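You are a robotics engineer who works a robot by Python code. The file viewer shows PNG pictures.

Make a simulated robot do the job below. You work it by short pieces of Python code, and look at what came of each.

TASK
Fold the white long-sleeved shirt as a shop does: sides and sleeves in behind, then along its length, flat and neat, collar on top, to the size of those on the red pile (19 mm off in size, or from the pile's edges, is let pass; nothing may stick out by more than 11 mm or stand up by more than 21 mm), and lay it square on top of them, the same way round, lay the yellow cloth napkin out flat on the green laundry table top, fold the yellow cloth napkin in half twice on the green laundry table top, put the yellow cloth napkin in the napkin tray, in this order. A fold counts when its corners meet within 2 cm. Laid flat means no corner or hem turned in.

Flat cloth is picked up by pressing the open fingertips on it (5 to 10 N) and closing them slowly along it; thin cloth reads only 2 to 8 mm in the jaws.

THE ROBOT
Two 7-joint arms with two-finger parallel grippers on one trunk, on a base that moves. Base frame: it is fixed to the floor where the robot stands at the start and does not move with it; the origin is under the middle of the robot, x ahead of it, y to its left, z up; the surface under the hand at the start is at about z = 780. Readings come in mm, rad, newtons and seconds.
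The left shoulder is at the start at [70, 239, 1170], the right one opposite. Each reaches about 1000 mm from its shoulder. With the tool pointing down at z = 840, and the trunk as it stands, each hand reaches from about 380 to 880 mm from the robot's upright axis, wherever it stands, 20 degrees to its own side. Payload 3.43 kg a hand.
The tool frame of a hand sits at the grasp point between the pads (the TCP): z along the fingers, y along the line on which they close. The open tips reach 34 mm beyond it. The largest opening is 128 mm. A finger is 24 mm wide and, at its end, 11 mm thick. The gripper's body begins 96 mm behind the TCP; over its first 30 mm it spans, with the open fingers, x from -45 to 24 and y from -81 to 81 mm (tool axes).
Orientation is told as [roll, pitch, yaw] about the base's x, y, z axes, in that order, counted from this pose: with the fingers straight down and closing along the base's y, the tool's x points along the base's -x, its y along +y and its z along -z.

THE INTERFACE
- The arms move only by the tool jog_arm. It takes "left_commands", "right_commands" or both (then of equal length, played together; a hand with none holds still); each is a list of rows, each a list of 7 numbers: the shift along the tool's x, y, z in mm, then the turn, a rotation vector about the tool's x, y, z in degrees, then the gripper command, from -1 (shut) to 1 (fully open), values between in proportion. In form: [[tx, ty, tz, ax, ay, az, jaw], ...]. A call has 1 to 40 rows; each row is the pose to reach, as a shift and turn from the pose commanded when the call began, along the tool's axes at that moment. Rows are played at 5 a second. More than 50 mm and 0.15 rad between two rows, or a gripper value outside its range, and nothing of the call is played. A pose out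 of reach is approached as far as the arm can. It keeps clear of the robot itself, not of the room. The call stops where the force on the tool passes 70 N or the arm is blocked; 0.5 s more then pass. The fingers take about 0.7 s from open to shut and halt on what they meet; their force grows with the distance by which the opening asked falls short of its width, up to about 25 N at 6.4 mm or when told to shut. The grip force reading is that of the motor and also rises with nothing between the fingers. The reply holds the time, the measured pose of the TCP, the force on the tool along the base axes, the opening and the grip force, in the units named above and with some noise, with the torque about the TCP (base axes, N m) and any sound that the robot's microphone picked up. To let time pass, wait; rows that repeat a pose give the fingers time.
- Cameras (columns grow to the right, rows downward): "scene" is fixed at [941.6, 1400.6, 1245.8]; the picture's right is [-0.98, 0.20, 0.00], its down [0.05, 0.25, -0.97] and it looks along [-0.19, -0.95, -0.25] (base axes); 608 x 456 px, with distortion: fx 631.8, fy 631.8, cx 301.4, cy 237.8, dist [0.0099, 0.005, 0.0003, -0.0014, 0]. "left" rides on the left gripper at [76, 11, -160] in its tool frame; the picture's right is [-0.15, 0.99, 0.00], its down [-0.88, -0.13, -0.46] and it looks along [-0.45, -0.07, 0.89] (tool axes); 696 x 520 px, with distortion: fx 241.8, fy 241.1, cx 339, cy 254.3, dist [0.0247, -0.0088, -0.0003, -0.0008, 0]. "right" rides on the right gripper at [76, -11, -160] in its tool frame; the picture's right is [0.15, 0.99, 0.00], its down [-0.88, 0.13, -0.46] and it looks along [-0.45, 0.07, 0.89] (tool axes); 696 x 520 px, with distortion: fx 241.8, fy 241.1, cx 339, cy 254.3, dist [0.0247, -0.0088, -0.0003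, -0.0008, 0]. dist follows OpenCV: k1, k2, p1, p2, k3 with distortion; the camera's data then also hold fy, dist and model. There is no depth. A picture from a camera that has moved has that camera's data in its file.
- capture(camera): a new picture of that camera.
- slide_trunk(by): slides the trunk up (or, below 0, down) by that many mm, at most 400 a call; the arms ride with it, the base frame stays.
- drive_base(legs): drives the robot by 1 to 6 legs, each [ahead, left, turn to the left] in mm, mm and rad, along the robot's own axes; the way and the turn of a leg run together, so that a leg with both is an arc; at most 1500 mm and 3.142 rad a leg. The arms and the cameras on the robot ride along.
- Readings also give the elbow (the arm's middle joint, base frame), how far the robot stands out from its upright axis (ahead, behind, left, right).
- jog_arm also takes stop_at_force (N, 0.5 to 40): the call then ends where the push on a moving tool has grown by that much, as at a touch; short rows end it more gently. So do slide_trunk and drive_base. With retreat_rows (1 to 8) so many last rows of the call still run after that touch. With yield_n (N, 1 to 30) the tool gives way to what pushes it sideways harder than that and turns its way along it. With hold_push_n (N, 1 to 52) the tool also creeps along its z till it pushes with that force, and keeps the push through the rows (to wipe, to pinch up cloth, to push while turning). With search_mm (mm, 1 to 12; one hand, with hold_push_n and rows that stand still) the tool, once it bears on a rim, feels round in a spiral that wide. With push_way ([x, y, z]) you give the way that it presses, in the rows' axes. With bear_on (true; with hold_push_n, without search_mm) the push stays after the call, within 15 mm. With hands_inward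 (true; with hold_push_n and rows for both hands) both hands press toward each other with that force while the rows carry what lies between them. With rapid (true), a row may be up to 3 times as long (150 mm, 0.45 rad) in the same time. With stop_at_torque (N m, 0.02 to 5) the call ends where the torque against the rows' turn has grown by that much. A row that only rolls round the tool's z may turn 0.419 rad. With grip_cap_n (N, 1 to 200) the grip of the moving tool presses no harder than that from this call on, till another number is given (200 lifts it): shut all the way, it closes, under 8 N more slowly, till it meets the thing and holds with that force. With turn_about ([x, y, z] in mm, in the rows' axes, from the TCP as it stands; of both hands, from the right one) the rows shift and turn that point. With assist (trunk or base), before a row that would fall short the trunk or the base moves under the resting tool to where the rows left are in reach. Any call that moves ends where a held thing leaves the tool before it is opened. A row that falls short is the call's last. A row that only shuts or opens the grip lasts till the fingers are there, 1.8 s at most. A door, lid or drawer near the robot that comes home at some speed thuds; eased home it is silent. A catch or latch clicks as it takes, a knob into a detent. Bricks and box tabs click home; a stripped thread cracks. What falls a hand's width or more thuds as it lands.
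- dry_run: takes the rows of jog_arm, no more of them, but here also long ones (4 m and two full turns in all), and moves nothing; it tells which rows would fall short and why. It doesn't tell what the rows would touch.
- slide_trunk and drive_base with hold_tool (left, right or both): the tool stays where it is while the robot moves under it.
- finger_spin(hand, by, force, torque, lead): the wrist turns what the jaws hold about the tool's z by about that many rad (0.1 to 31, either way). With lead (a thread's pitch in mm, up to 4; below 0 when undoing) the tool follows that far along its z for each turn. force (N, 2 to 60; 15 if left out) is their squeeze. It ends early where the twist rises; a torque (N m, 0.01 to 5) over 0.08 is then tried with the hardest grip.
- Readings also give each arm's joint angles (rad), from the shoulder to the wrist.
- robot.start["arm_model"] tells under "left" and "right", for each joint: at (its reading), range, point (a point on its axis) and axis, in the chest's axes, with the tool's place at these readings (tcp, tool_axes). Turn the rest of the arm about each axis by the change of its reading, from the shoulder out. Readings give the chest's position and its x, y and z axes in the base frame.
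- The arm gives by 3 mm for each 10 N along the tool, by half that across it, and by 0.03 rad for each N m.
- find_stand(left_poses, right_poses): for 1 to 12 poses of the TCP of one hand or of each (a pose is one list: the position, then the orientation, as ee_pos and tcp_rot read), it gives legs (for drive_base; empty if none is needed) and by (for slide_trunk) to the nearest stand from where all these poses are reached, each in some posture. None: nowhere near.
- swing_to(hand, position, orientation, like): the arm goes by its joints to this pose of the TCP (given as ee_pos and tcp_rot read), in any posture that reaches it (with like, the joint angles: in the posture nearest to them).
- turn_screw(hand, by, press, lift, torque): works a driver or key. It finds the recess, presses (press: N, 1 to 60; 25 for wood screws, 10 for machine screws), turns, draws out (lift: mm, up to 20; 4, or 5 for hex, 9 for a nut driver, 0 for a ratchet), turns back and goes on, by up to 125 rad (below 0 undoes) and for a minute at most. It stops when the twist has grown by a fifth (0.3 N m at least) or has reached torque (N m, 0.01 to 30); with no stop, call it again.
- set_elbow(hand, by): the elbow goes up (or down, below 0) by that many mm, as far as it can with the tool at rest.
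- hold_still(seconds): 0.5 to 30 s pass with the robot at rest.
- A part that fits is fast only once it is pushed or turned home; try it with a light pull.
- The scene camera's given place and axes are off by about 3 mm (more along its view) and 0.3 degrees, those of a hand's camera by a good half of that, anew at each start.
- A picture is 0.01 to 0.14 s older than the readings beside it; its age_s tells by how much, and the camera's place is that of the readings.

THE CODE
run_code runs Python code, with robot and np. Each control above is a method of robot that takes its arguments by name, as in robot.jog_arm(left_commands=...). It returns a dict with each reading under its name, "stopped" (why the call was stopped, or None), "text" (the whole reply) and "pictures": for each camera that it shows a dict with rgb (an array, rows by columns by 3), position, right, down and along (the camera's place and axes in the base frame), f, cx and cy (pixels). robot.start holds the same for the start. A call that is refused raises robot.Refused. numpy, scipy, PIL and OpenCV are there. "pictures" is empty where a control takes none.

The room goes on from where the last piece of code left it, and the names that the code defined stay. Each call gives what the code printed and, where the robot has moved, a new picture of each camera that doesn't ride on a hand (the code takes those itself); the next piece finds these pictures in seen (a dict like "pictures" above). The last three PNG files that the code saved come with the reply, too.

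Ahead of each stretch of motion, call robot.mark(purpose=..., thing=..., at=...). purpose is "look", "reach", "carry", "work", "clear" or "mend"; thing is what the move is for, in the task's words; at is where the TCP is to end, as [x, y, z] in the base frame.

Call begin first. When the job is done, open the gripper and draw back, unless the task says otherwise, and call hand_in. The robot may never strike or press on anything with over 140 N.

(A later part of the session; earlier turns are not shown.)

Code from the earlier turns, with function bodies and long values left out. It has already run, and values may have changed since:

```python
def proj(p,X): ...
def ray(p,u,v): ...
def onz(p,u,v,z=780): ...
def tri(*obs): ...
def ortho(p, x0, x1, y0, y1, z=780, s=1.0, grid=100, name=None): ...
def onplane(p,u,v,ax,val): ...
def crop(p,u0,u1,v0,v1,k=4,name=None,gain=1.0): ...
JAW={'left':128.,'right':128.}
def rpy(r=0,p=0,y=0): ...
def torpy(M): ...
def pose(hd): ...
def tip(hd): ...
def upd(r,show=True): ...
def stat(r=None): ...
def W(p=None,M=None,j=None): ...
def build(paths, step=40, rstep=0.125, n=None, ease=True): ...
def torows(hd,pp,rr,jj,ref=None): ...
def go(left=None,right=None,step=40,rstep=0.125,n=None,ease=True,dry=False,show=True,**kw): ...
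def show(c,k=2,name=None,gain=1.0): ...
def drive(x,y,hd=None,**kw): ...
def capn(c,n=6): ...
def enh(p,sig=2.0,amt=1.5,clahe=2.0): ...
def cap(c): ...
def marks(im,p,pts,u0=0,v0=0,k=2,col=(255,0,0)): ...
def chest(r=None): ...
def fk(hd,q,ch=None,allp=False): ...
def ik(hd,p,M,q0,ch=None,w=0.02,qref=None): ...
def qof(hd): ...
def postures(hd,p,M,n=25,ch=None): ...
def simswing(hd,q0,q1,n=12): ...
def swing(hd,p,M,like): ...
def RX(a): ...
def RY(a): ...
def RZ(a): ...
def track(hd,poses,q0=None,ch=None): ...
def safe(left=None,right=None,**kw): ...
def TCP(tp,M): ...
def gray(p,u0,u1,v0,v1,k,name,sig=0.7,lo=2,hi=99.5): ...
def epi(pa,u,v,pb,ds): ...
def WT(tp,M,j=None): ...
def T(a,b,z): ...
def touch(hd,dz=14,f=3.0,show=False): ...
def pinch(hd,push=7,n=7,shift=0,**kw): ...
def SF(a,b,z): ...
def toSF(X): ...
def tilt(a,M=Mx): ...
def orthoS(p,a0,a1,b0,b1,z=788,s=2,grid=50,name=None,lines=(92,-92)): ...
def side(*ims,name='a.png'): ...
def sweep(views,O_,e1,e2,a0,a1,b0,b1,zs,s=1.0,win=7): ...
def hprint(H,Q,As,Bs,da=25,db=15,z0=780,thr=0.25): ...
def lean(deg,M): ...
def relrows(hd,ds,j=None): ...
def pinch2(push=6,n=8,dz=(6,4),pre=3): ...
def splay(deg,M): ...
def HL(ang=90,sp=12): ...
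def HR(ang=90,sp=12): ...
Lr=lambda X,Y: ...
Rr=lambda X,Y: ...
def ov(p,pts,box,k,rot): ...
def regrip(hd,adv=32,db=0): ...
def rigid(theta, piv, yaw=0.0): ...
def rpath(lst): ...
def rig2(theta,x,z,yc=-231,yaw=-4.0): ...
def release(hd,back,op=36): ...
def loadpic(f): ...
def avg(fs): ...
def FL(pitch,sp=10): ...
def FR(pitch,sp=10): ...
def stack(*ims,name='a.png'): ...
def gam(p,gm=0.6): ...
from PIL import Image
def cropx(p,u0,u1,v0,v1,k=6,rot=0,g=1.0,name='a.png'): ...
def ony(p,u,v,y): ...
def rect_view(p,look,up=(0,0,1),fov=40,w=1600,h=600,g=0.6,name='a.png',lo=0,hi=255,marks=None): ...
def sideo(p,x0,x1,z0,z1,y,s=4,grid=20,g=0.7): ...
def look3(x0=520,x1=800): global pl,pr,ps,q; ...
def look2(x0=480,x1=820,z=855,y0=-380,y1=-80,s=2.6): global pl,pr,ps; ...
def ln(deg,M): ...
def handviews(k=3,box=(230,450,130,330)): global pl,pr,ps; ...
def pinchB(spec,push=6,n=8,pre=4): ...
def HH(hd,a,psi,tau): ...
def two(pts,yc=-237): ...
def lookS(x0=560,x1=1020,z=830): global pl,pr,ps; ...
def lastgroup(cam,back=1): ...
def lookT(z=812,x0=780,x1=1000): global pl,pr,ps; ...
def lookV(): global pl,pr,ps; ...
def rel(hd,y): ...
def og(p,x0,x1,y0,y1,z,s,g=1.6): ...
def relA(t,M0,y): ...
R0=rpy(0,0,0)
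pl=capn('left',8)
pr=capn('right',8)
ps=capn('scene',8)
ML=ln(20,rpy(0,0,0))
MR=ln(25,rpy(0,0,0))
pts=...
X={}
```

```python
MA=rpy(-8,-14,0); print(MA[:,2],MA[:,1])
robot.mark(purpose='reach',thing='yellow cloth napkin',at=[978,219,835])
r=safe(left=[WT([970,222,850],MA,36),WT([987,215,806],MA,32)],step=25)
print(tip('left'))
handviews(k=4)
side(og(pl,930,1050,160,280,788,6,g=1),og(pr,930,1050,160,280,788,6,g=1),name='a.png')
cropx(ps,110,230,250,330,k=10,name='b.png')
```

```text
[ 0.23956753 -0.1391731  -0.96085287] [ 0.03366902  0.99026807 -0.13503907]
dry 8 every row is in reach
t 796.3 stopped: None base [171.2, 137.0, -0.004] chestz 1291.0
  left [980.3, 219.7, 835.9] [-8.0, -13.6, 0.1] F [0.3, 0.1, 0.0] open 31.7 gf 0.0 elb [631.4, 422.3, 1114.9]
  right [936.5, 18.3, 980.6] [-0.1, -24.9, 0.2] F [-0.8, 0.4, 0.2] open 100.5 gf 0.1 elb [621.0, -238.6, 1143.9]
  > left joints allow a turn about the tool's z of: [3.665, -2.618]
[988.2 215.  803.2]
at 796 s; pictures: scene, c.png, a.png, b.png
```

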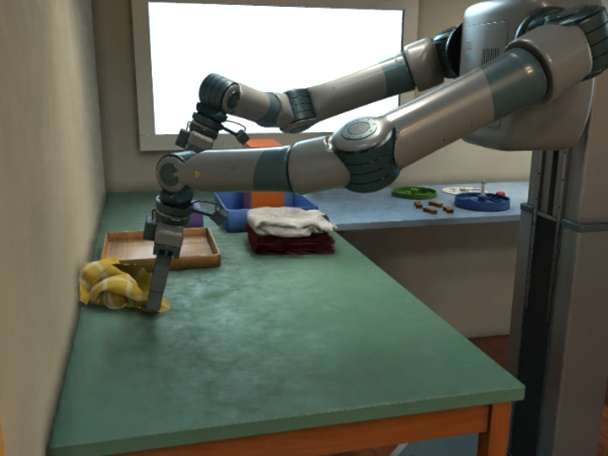

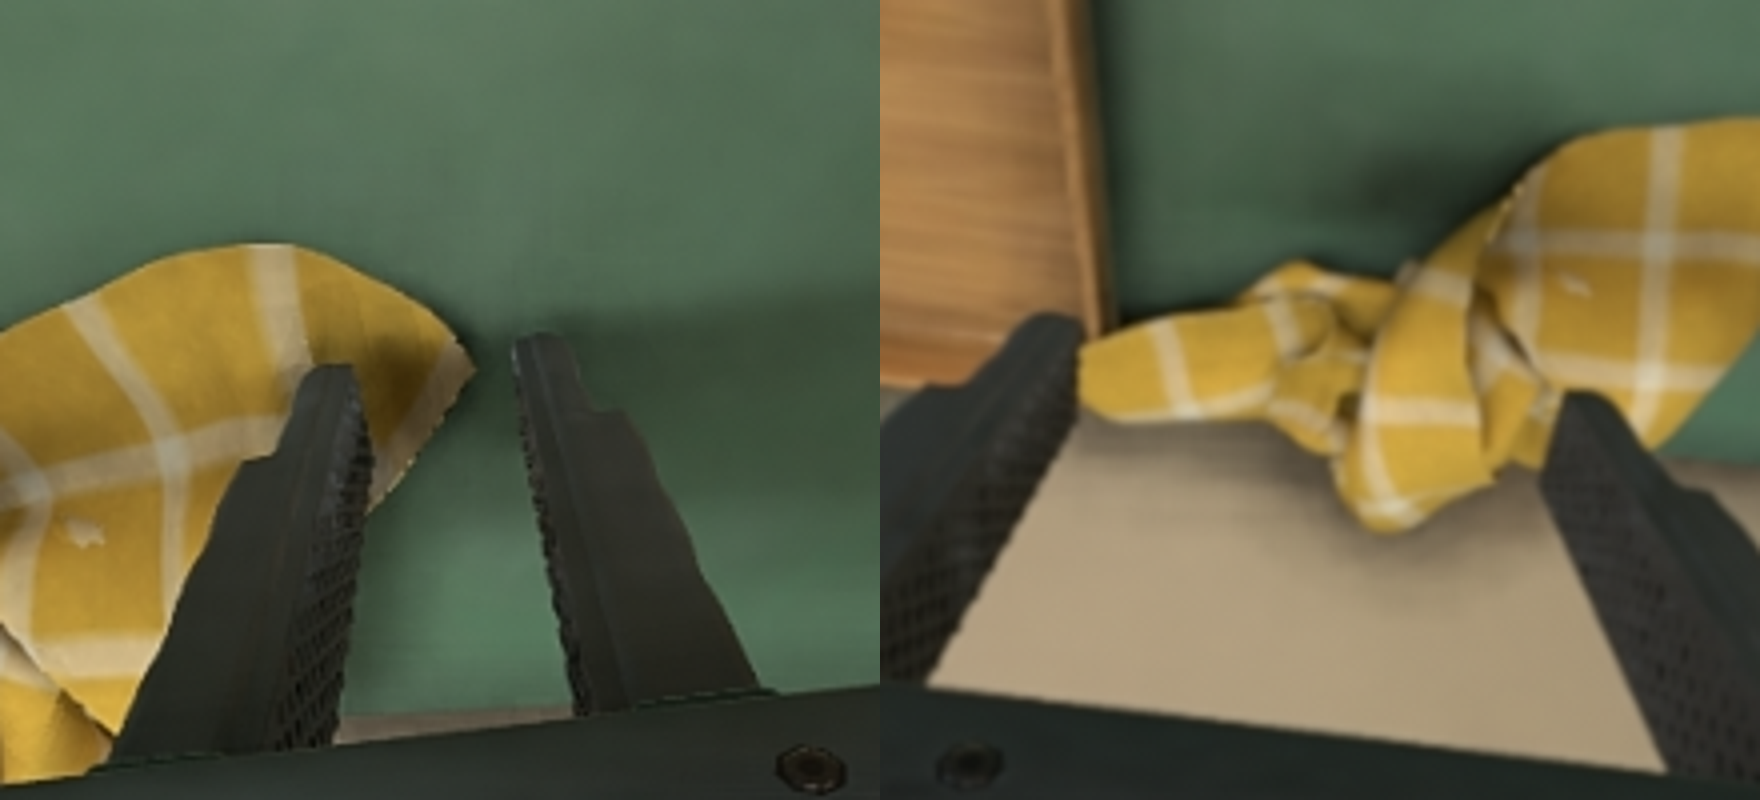

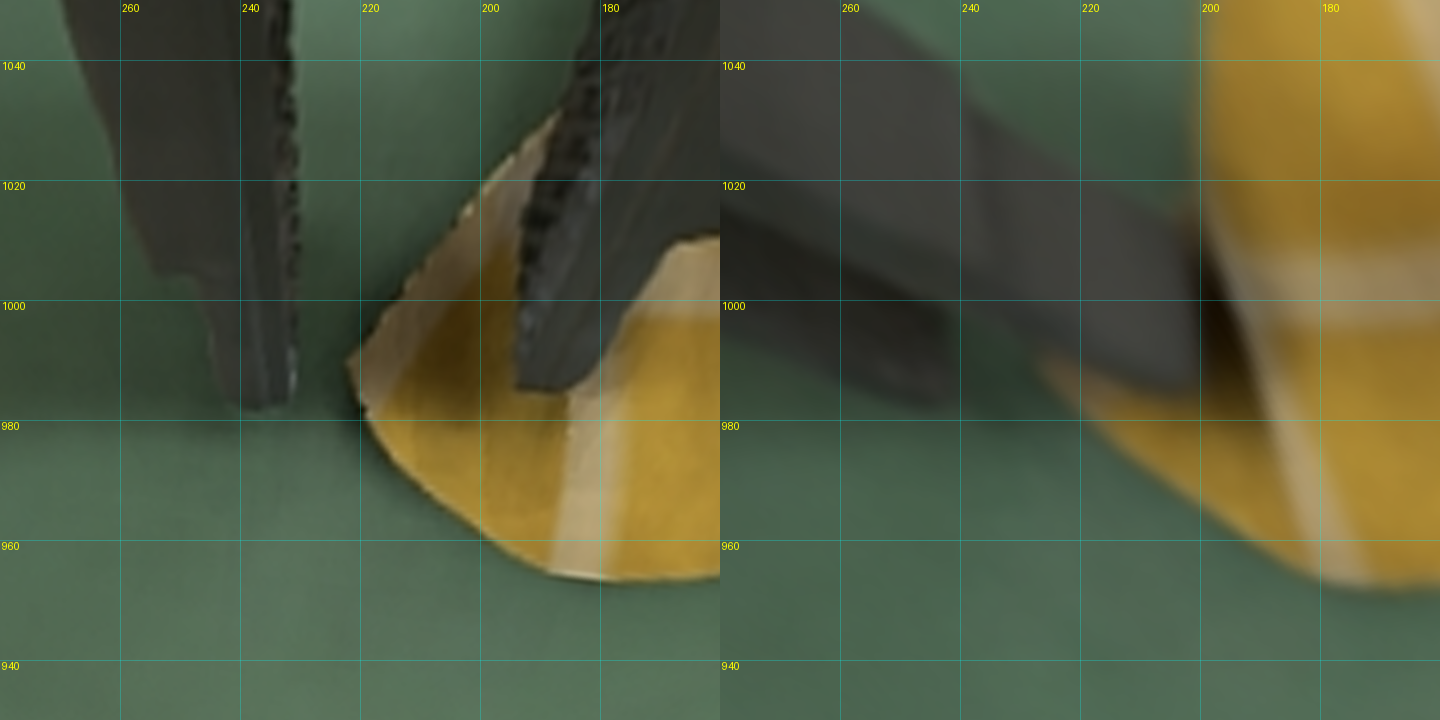

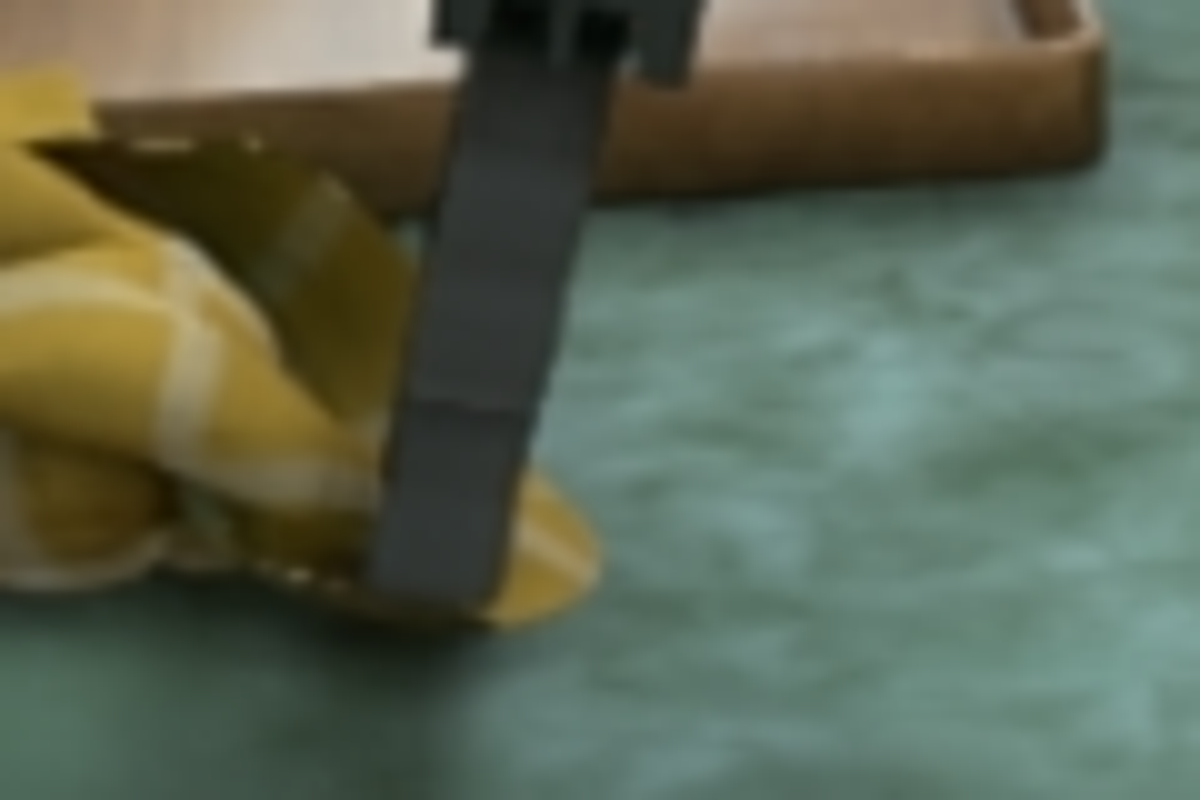

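```python
robot.mark(purpose='reach',thing='yellow cloth napkin',at=[980,219,818])
rows=relrows('left',[[0,0,-5],[0,0,-10],[0,0,-14],[0,0,-18],[0,0,-21],[0,0,-24]],31)
r=robot.jog_arm(left_commands=rows,stop_at_force=3); upd(r); JAW['left']=31.; print(tip('left'))
pinch('left',push=5,n=7)
print(tip('left'))
handviews(k=4)
```

```text
t 798.1 stopped: stopped in row 6 (left hand): the force on the tool changed by as much as was asked; the commanded pose now lies on the row's line, as far along as the tool got base [171.2, 137.0, -0.004] chestz 1290.9
  left [981.9, 220.6, 819.1] [-8.0, -13.8, 0.1] F [0.0, -0.6, 1.6] open 31.6 gf 0.1 elb [628.5, 413.4, 1107.9]
  right [936.5, 18.3, 980.4] [-0.1, -24.9, 0.2] F [1.0, -0.7, -0.3] open 100.5 gf 0.1 elb [617.8, -236.3, 1143.1]
  > left joints allow a turn about the tool's z of: [3.491, -2.618]
  > stopped in row 6 (left hand): the force on the tool changed by as much as was asked; the commanded pose now lies on the row's line, as far along as the tool got
[989.9 215.9 786.4]
t 805.4 stopped: None base [171.2, 137.0, -0.004] chestz 1291.2
  left [983.1, 219.1, 816.2] [-7.6, -13.6, 0.1] F [-2.0, 1.9, 4.9] open 1.6 gf 8.8 elb [628.3, 406.0, 1108.5]
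  right [936.2, 18.2, 980.8] [-0.1, -24.9, 0.2] F [0.7, 0.4, -0.4] open 100.5 gf 0.0 elb [617.8, -236.3, 1143.1]
  > left joints allow a turn about the tool's z of: [3.491, -2.618]
[991.  214.6 783.4]
at 805 s; pictures: scene, c.png
```

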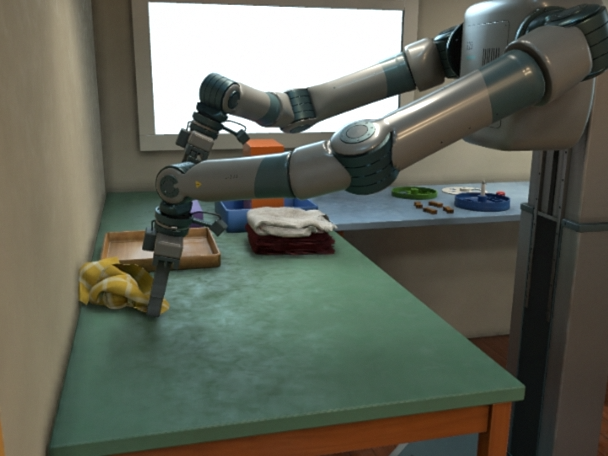

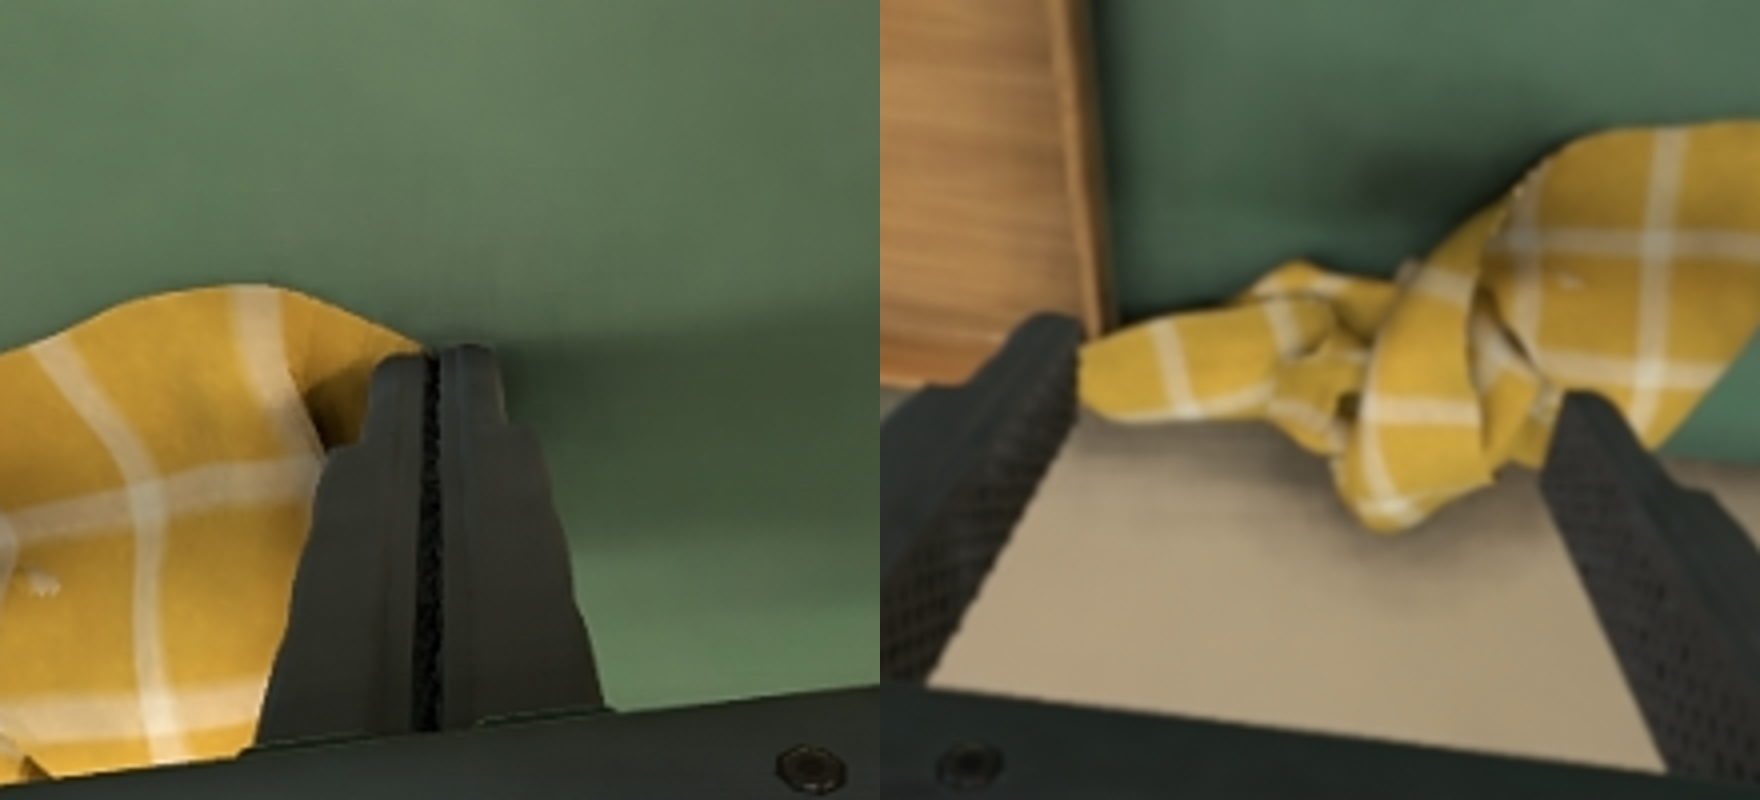

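```python
robot.mark(purpose='carry',thing='yellow cloth napkin',at=[930,270,880])
r=go(left=[WT([988,217,800],MA,0),WT([945,265,845],MA,0)],step=16)
handviews(k=4)
cropx(ps,70,250,230,340,k=8,name='b.png')
Image.fromarray(pr['rgb']).resize((1392,1040),Image.BICUBIC).save('a.png')
```

```text
t 807.3 stopped: None base [171.2, 137.0, -0.004] chestz 1290.3
  left [935.5, 269.7, 878.9] [-8.2, -14.6, 0.1] F [-0.3, -0.4, -0.5] open 1.6 gf 9.2 elb [606.6, 514.6, 1109.9]
  right [936.5, 18.5, 980.5] [-0.1, -24.9, 0.2] F [-0.7, -0.2, -0.5] open 100.5 gf 0.1 elb [617.8, -236.3, 1143.1]
  > left joints allow a turn about the tool's z of: [3.84, -3.142]
at 808 s; pictures: scene, c.png, b.png, a.png
```

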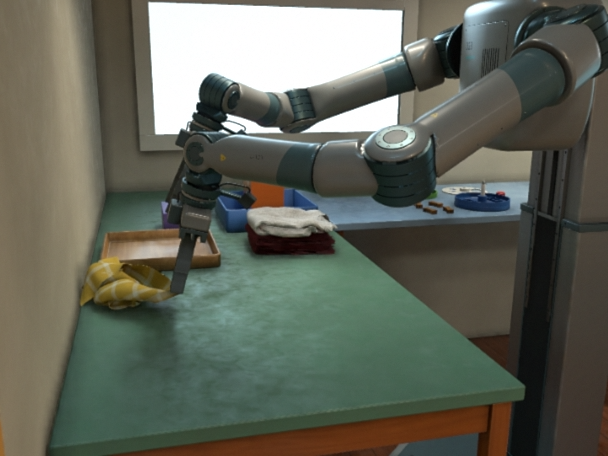

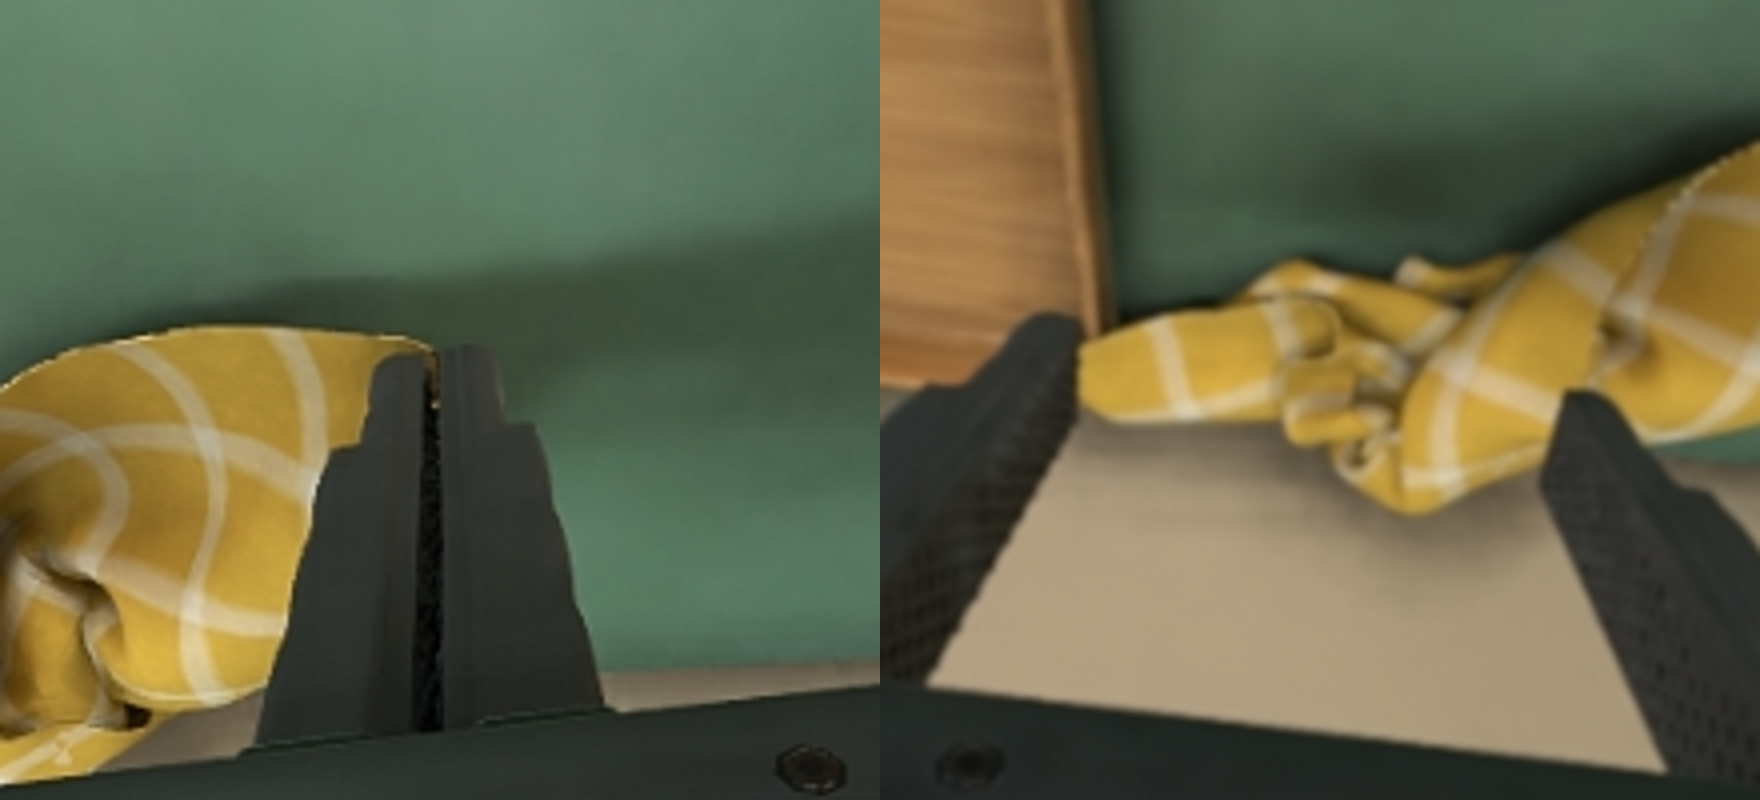

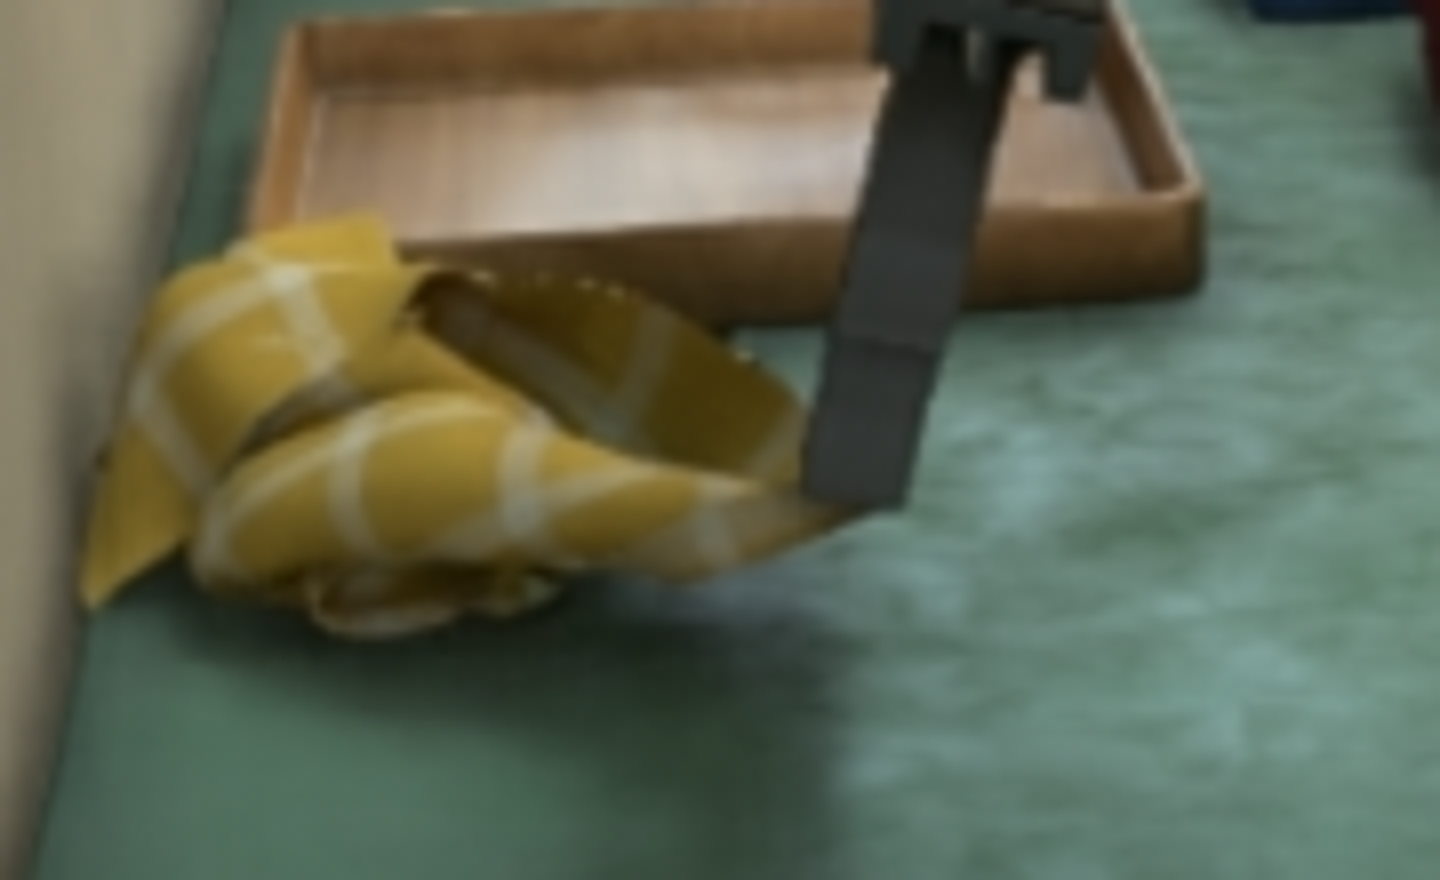

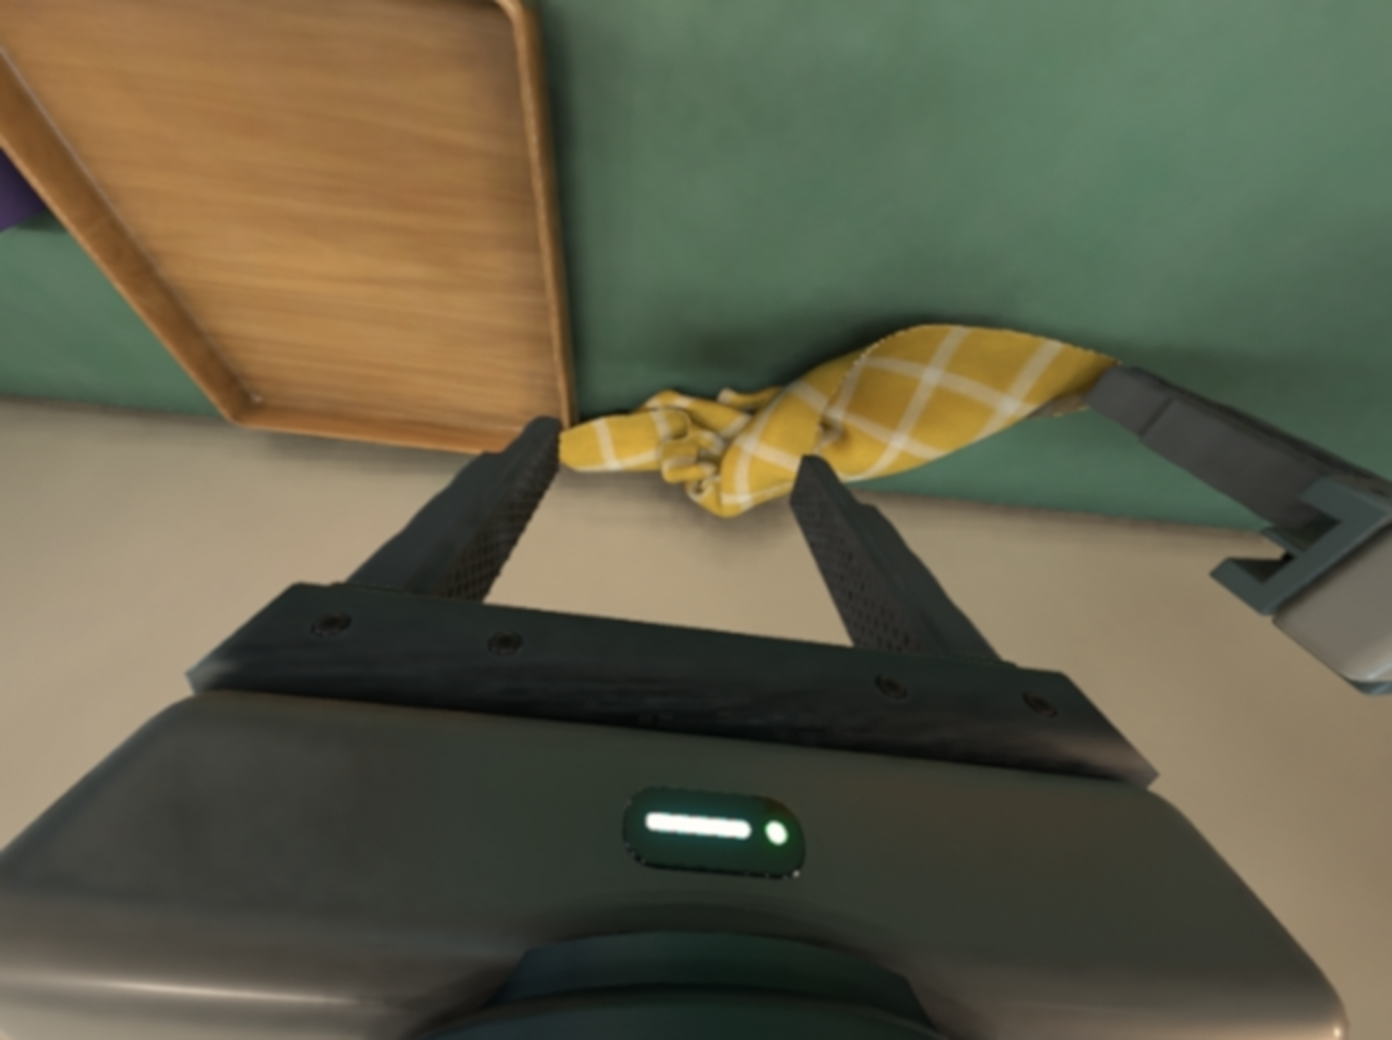

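```python
robot.mark(purpose='carry',thing='yellow cloth napkin',at=[730,430,940])
r=safe(left=[WT([850,340,880],rpy(-12,-10,-10),0),WT([740,420,905],rpy(-15,-8,-25),0)],right=[WT([925,45,955],MR,110),WT([870,110,960],ln(15,R0),110)],step=28)
handviews(k=4)
cropx(ps,70,310,200,360,k=6,name='b.png')
Image.fromarray(pr['rgb']).resize((1392,1040),Image.BICUBIC).save('a.png')
```

```text
dry 11 every row is in reach
t 811.1 stopped: None base [171.2, 137.0, -0.004] chestz 1290.3
  left [741.8, 432.2, 937.3] [-15.4, -7.9, -25.1] F [0.3, 0.6, 0.3] open 1.6 gf 9.7 elb [469.0, 710.3, 1150.7]
  right [859.2, 110.5, 992.3] [0.0, -15.1, 0.4] F [0.3, -0.1, 0.2] open 109.0 gf 0.0 elb [633.7, -176.5, 1139.2]
  > left joints allow a turn about the tool's z of: [3.316, -2.618]
  > right joints allow a turn about the tool's z of: [2.269, -4.189]
at 811 s; pictures: scene, c.png, b.png, a.png
```

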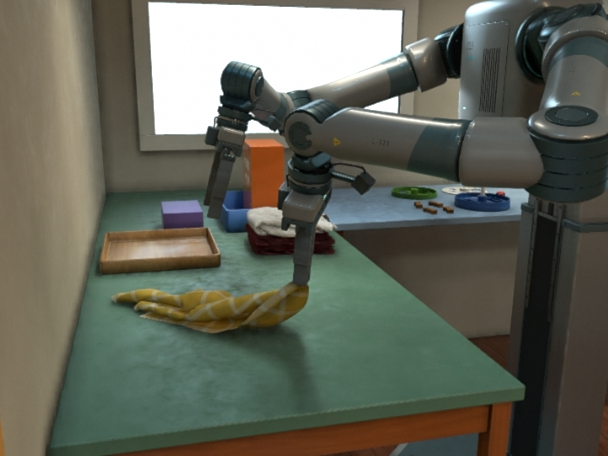

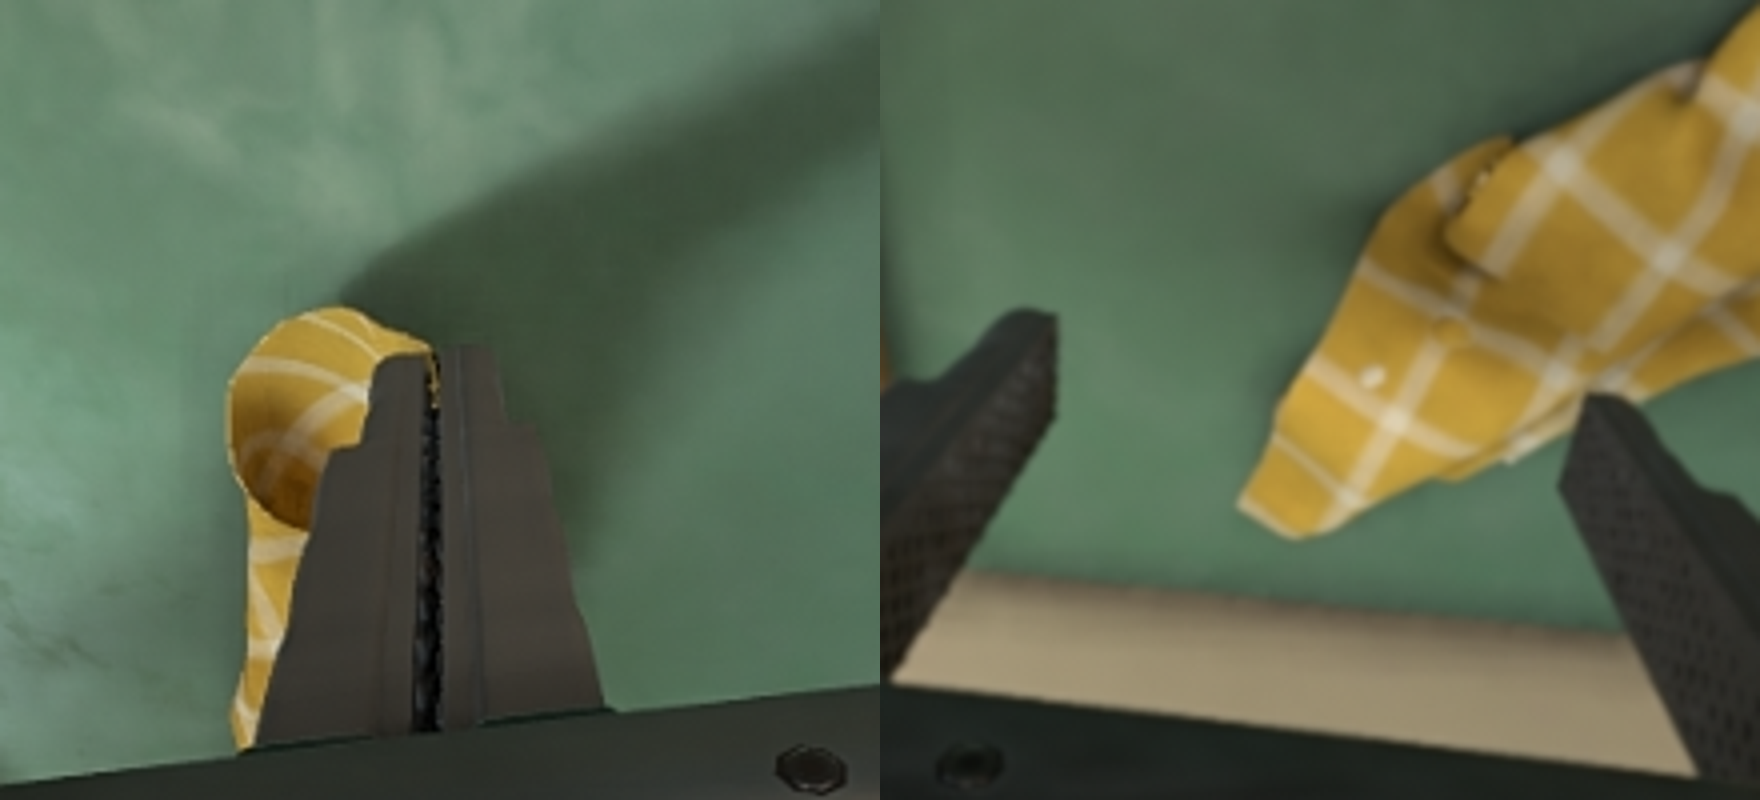

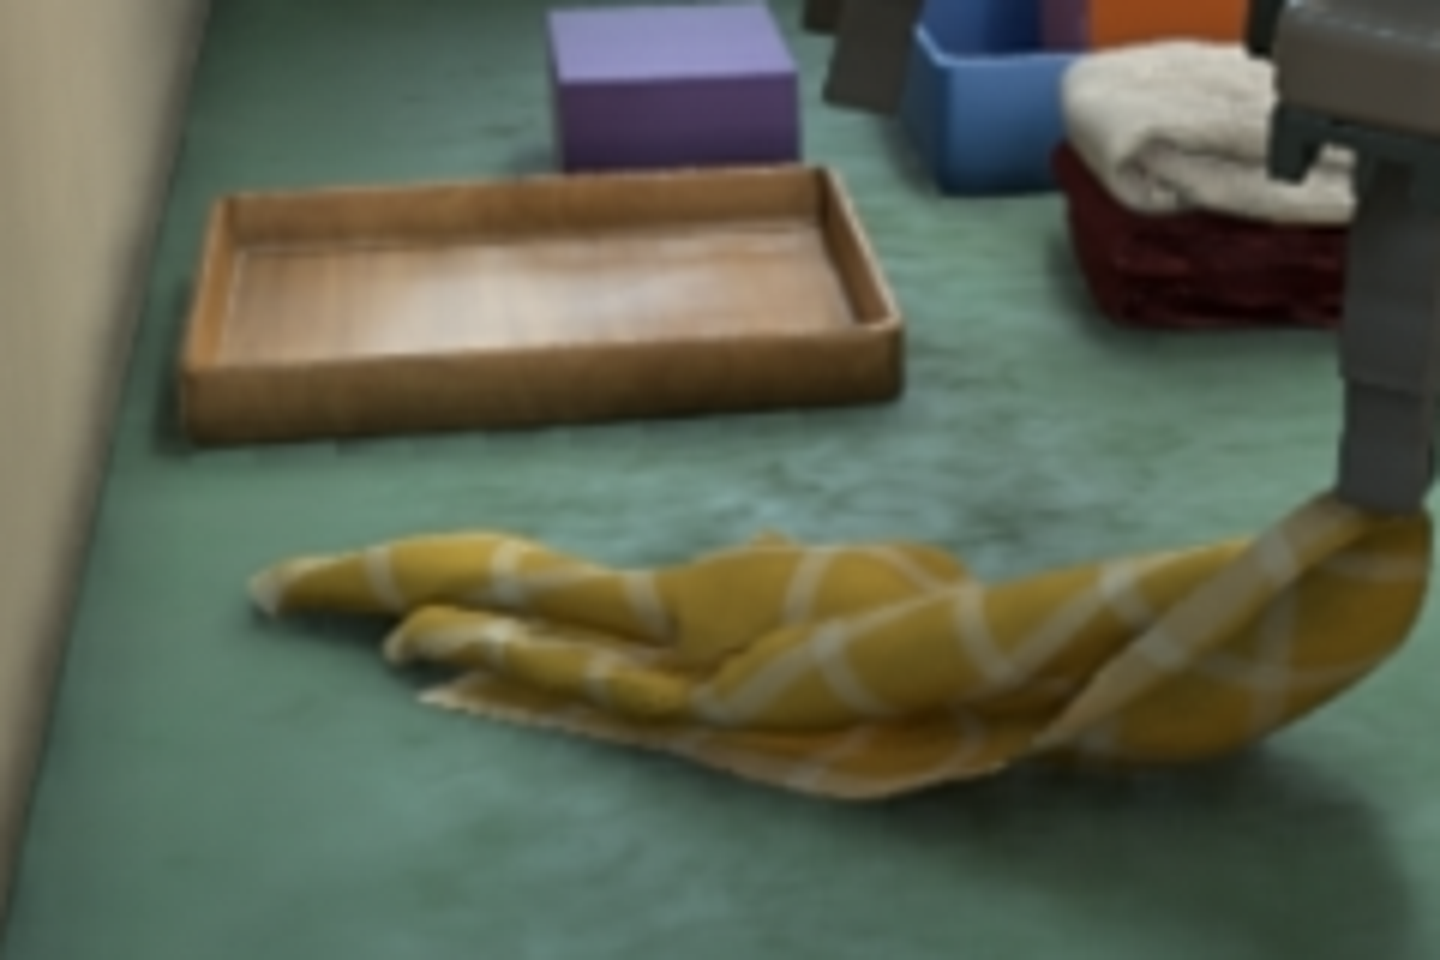

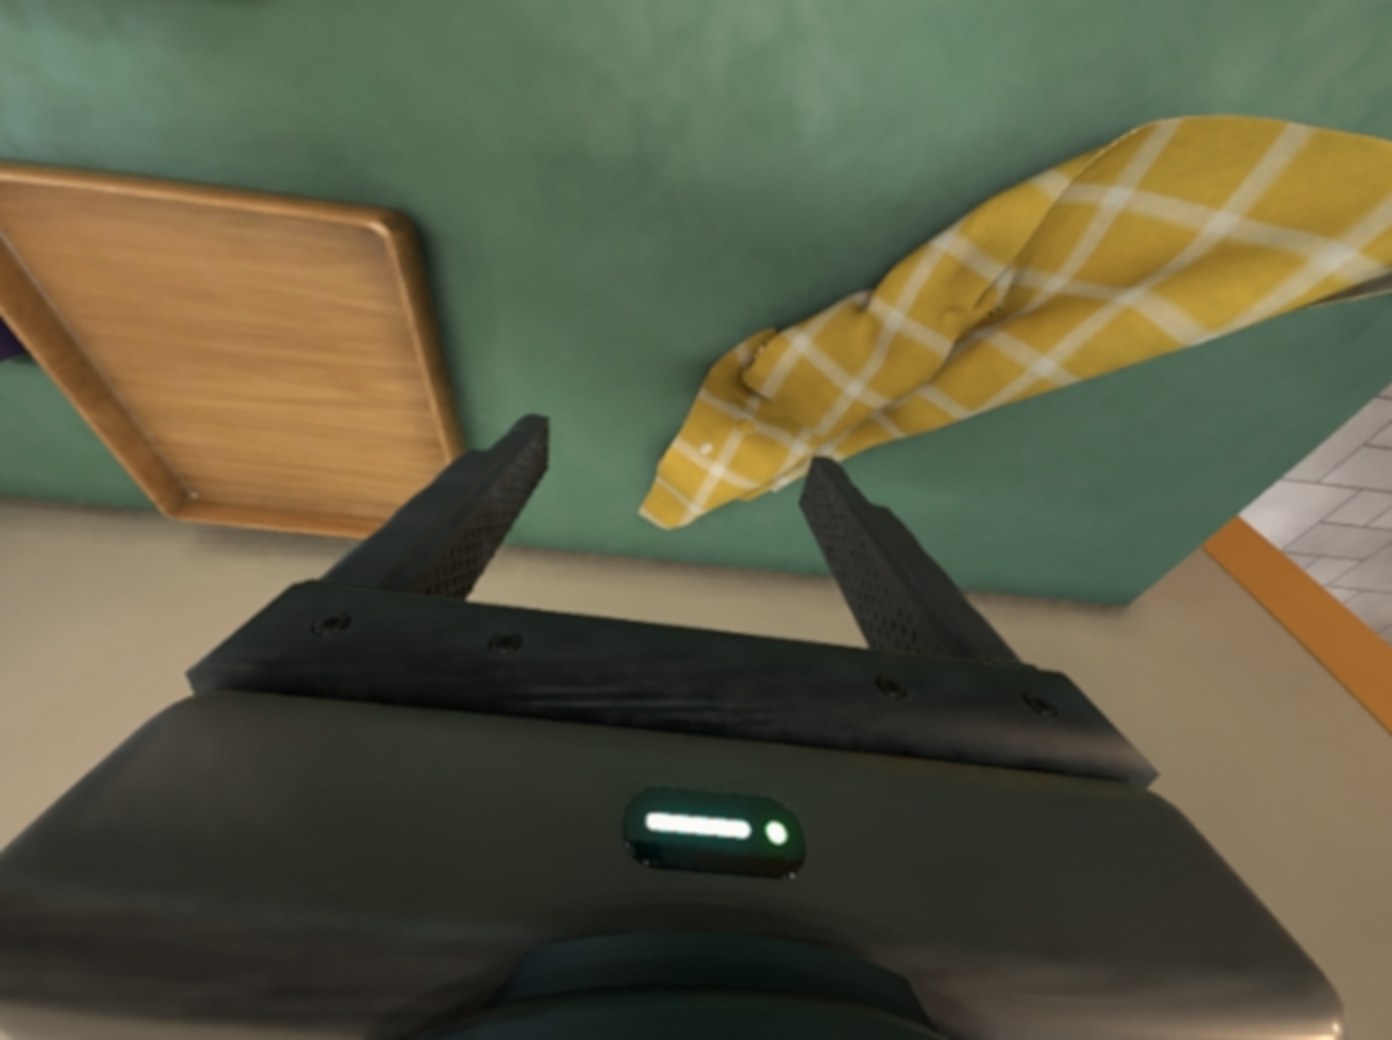

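```python
cropx(pr,300,560,90,280,k=6,name='a.png')
cropx(ps,105,245,275,345,k=11,g=0.8,name='b.png')
print(onz(ps,70+420/6,200+697/6,783), onz(ps,70+255/6,200+595/6,790))
print(onz(pr,320,256,790),onz(pr,385,166,790),onz(pr,387,245,785))
og(pr,780,1100,40,420,795,3,g=1).save('c.png')
```

```text
[1016.4  198.4  783. ] [1075.   107.6  790. ]
[1055.6   96.1  790. ] [869.5 169.  790. ] [1010.9  213.4  785. ]
at 811 s; pictures: a.png, b.png, c.png
```

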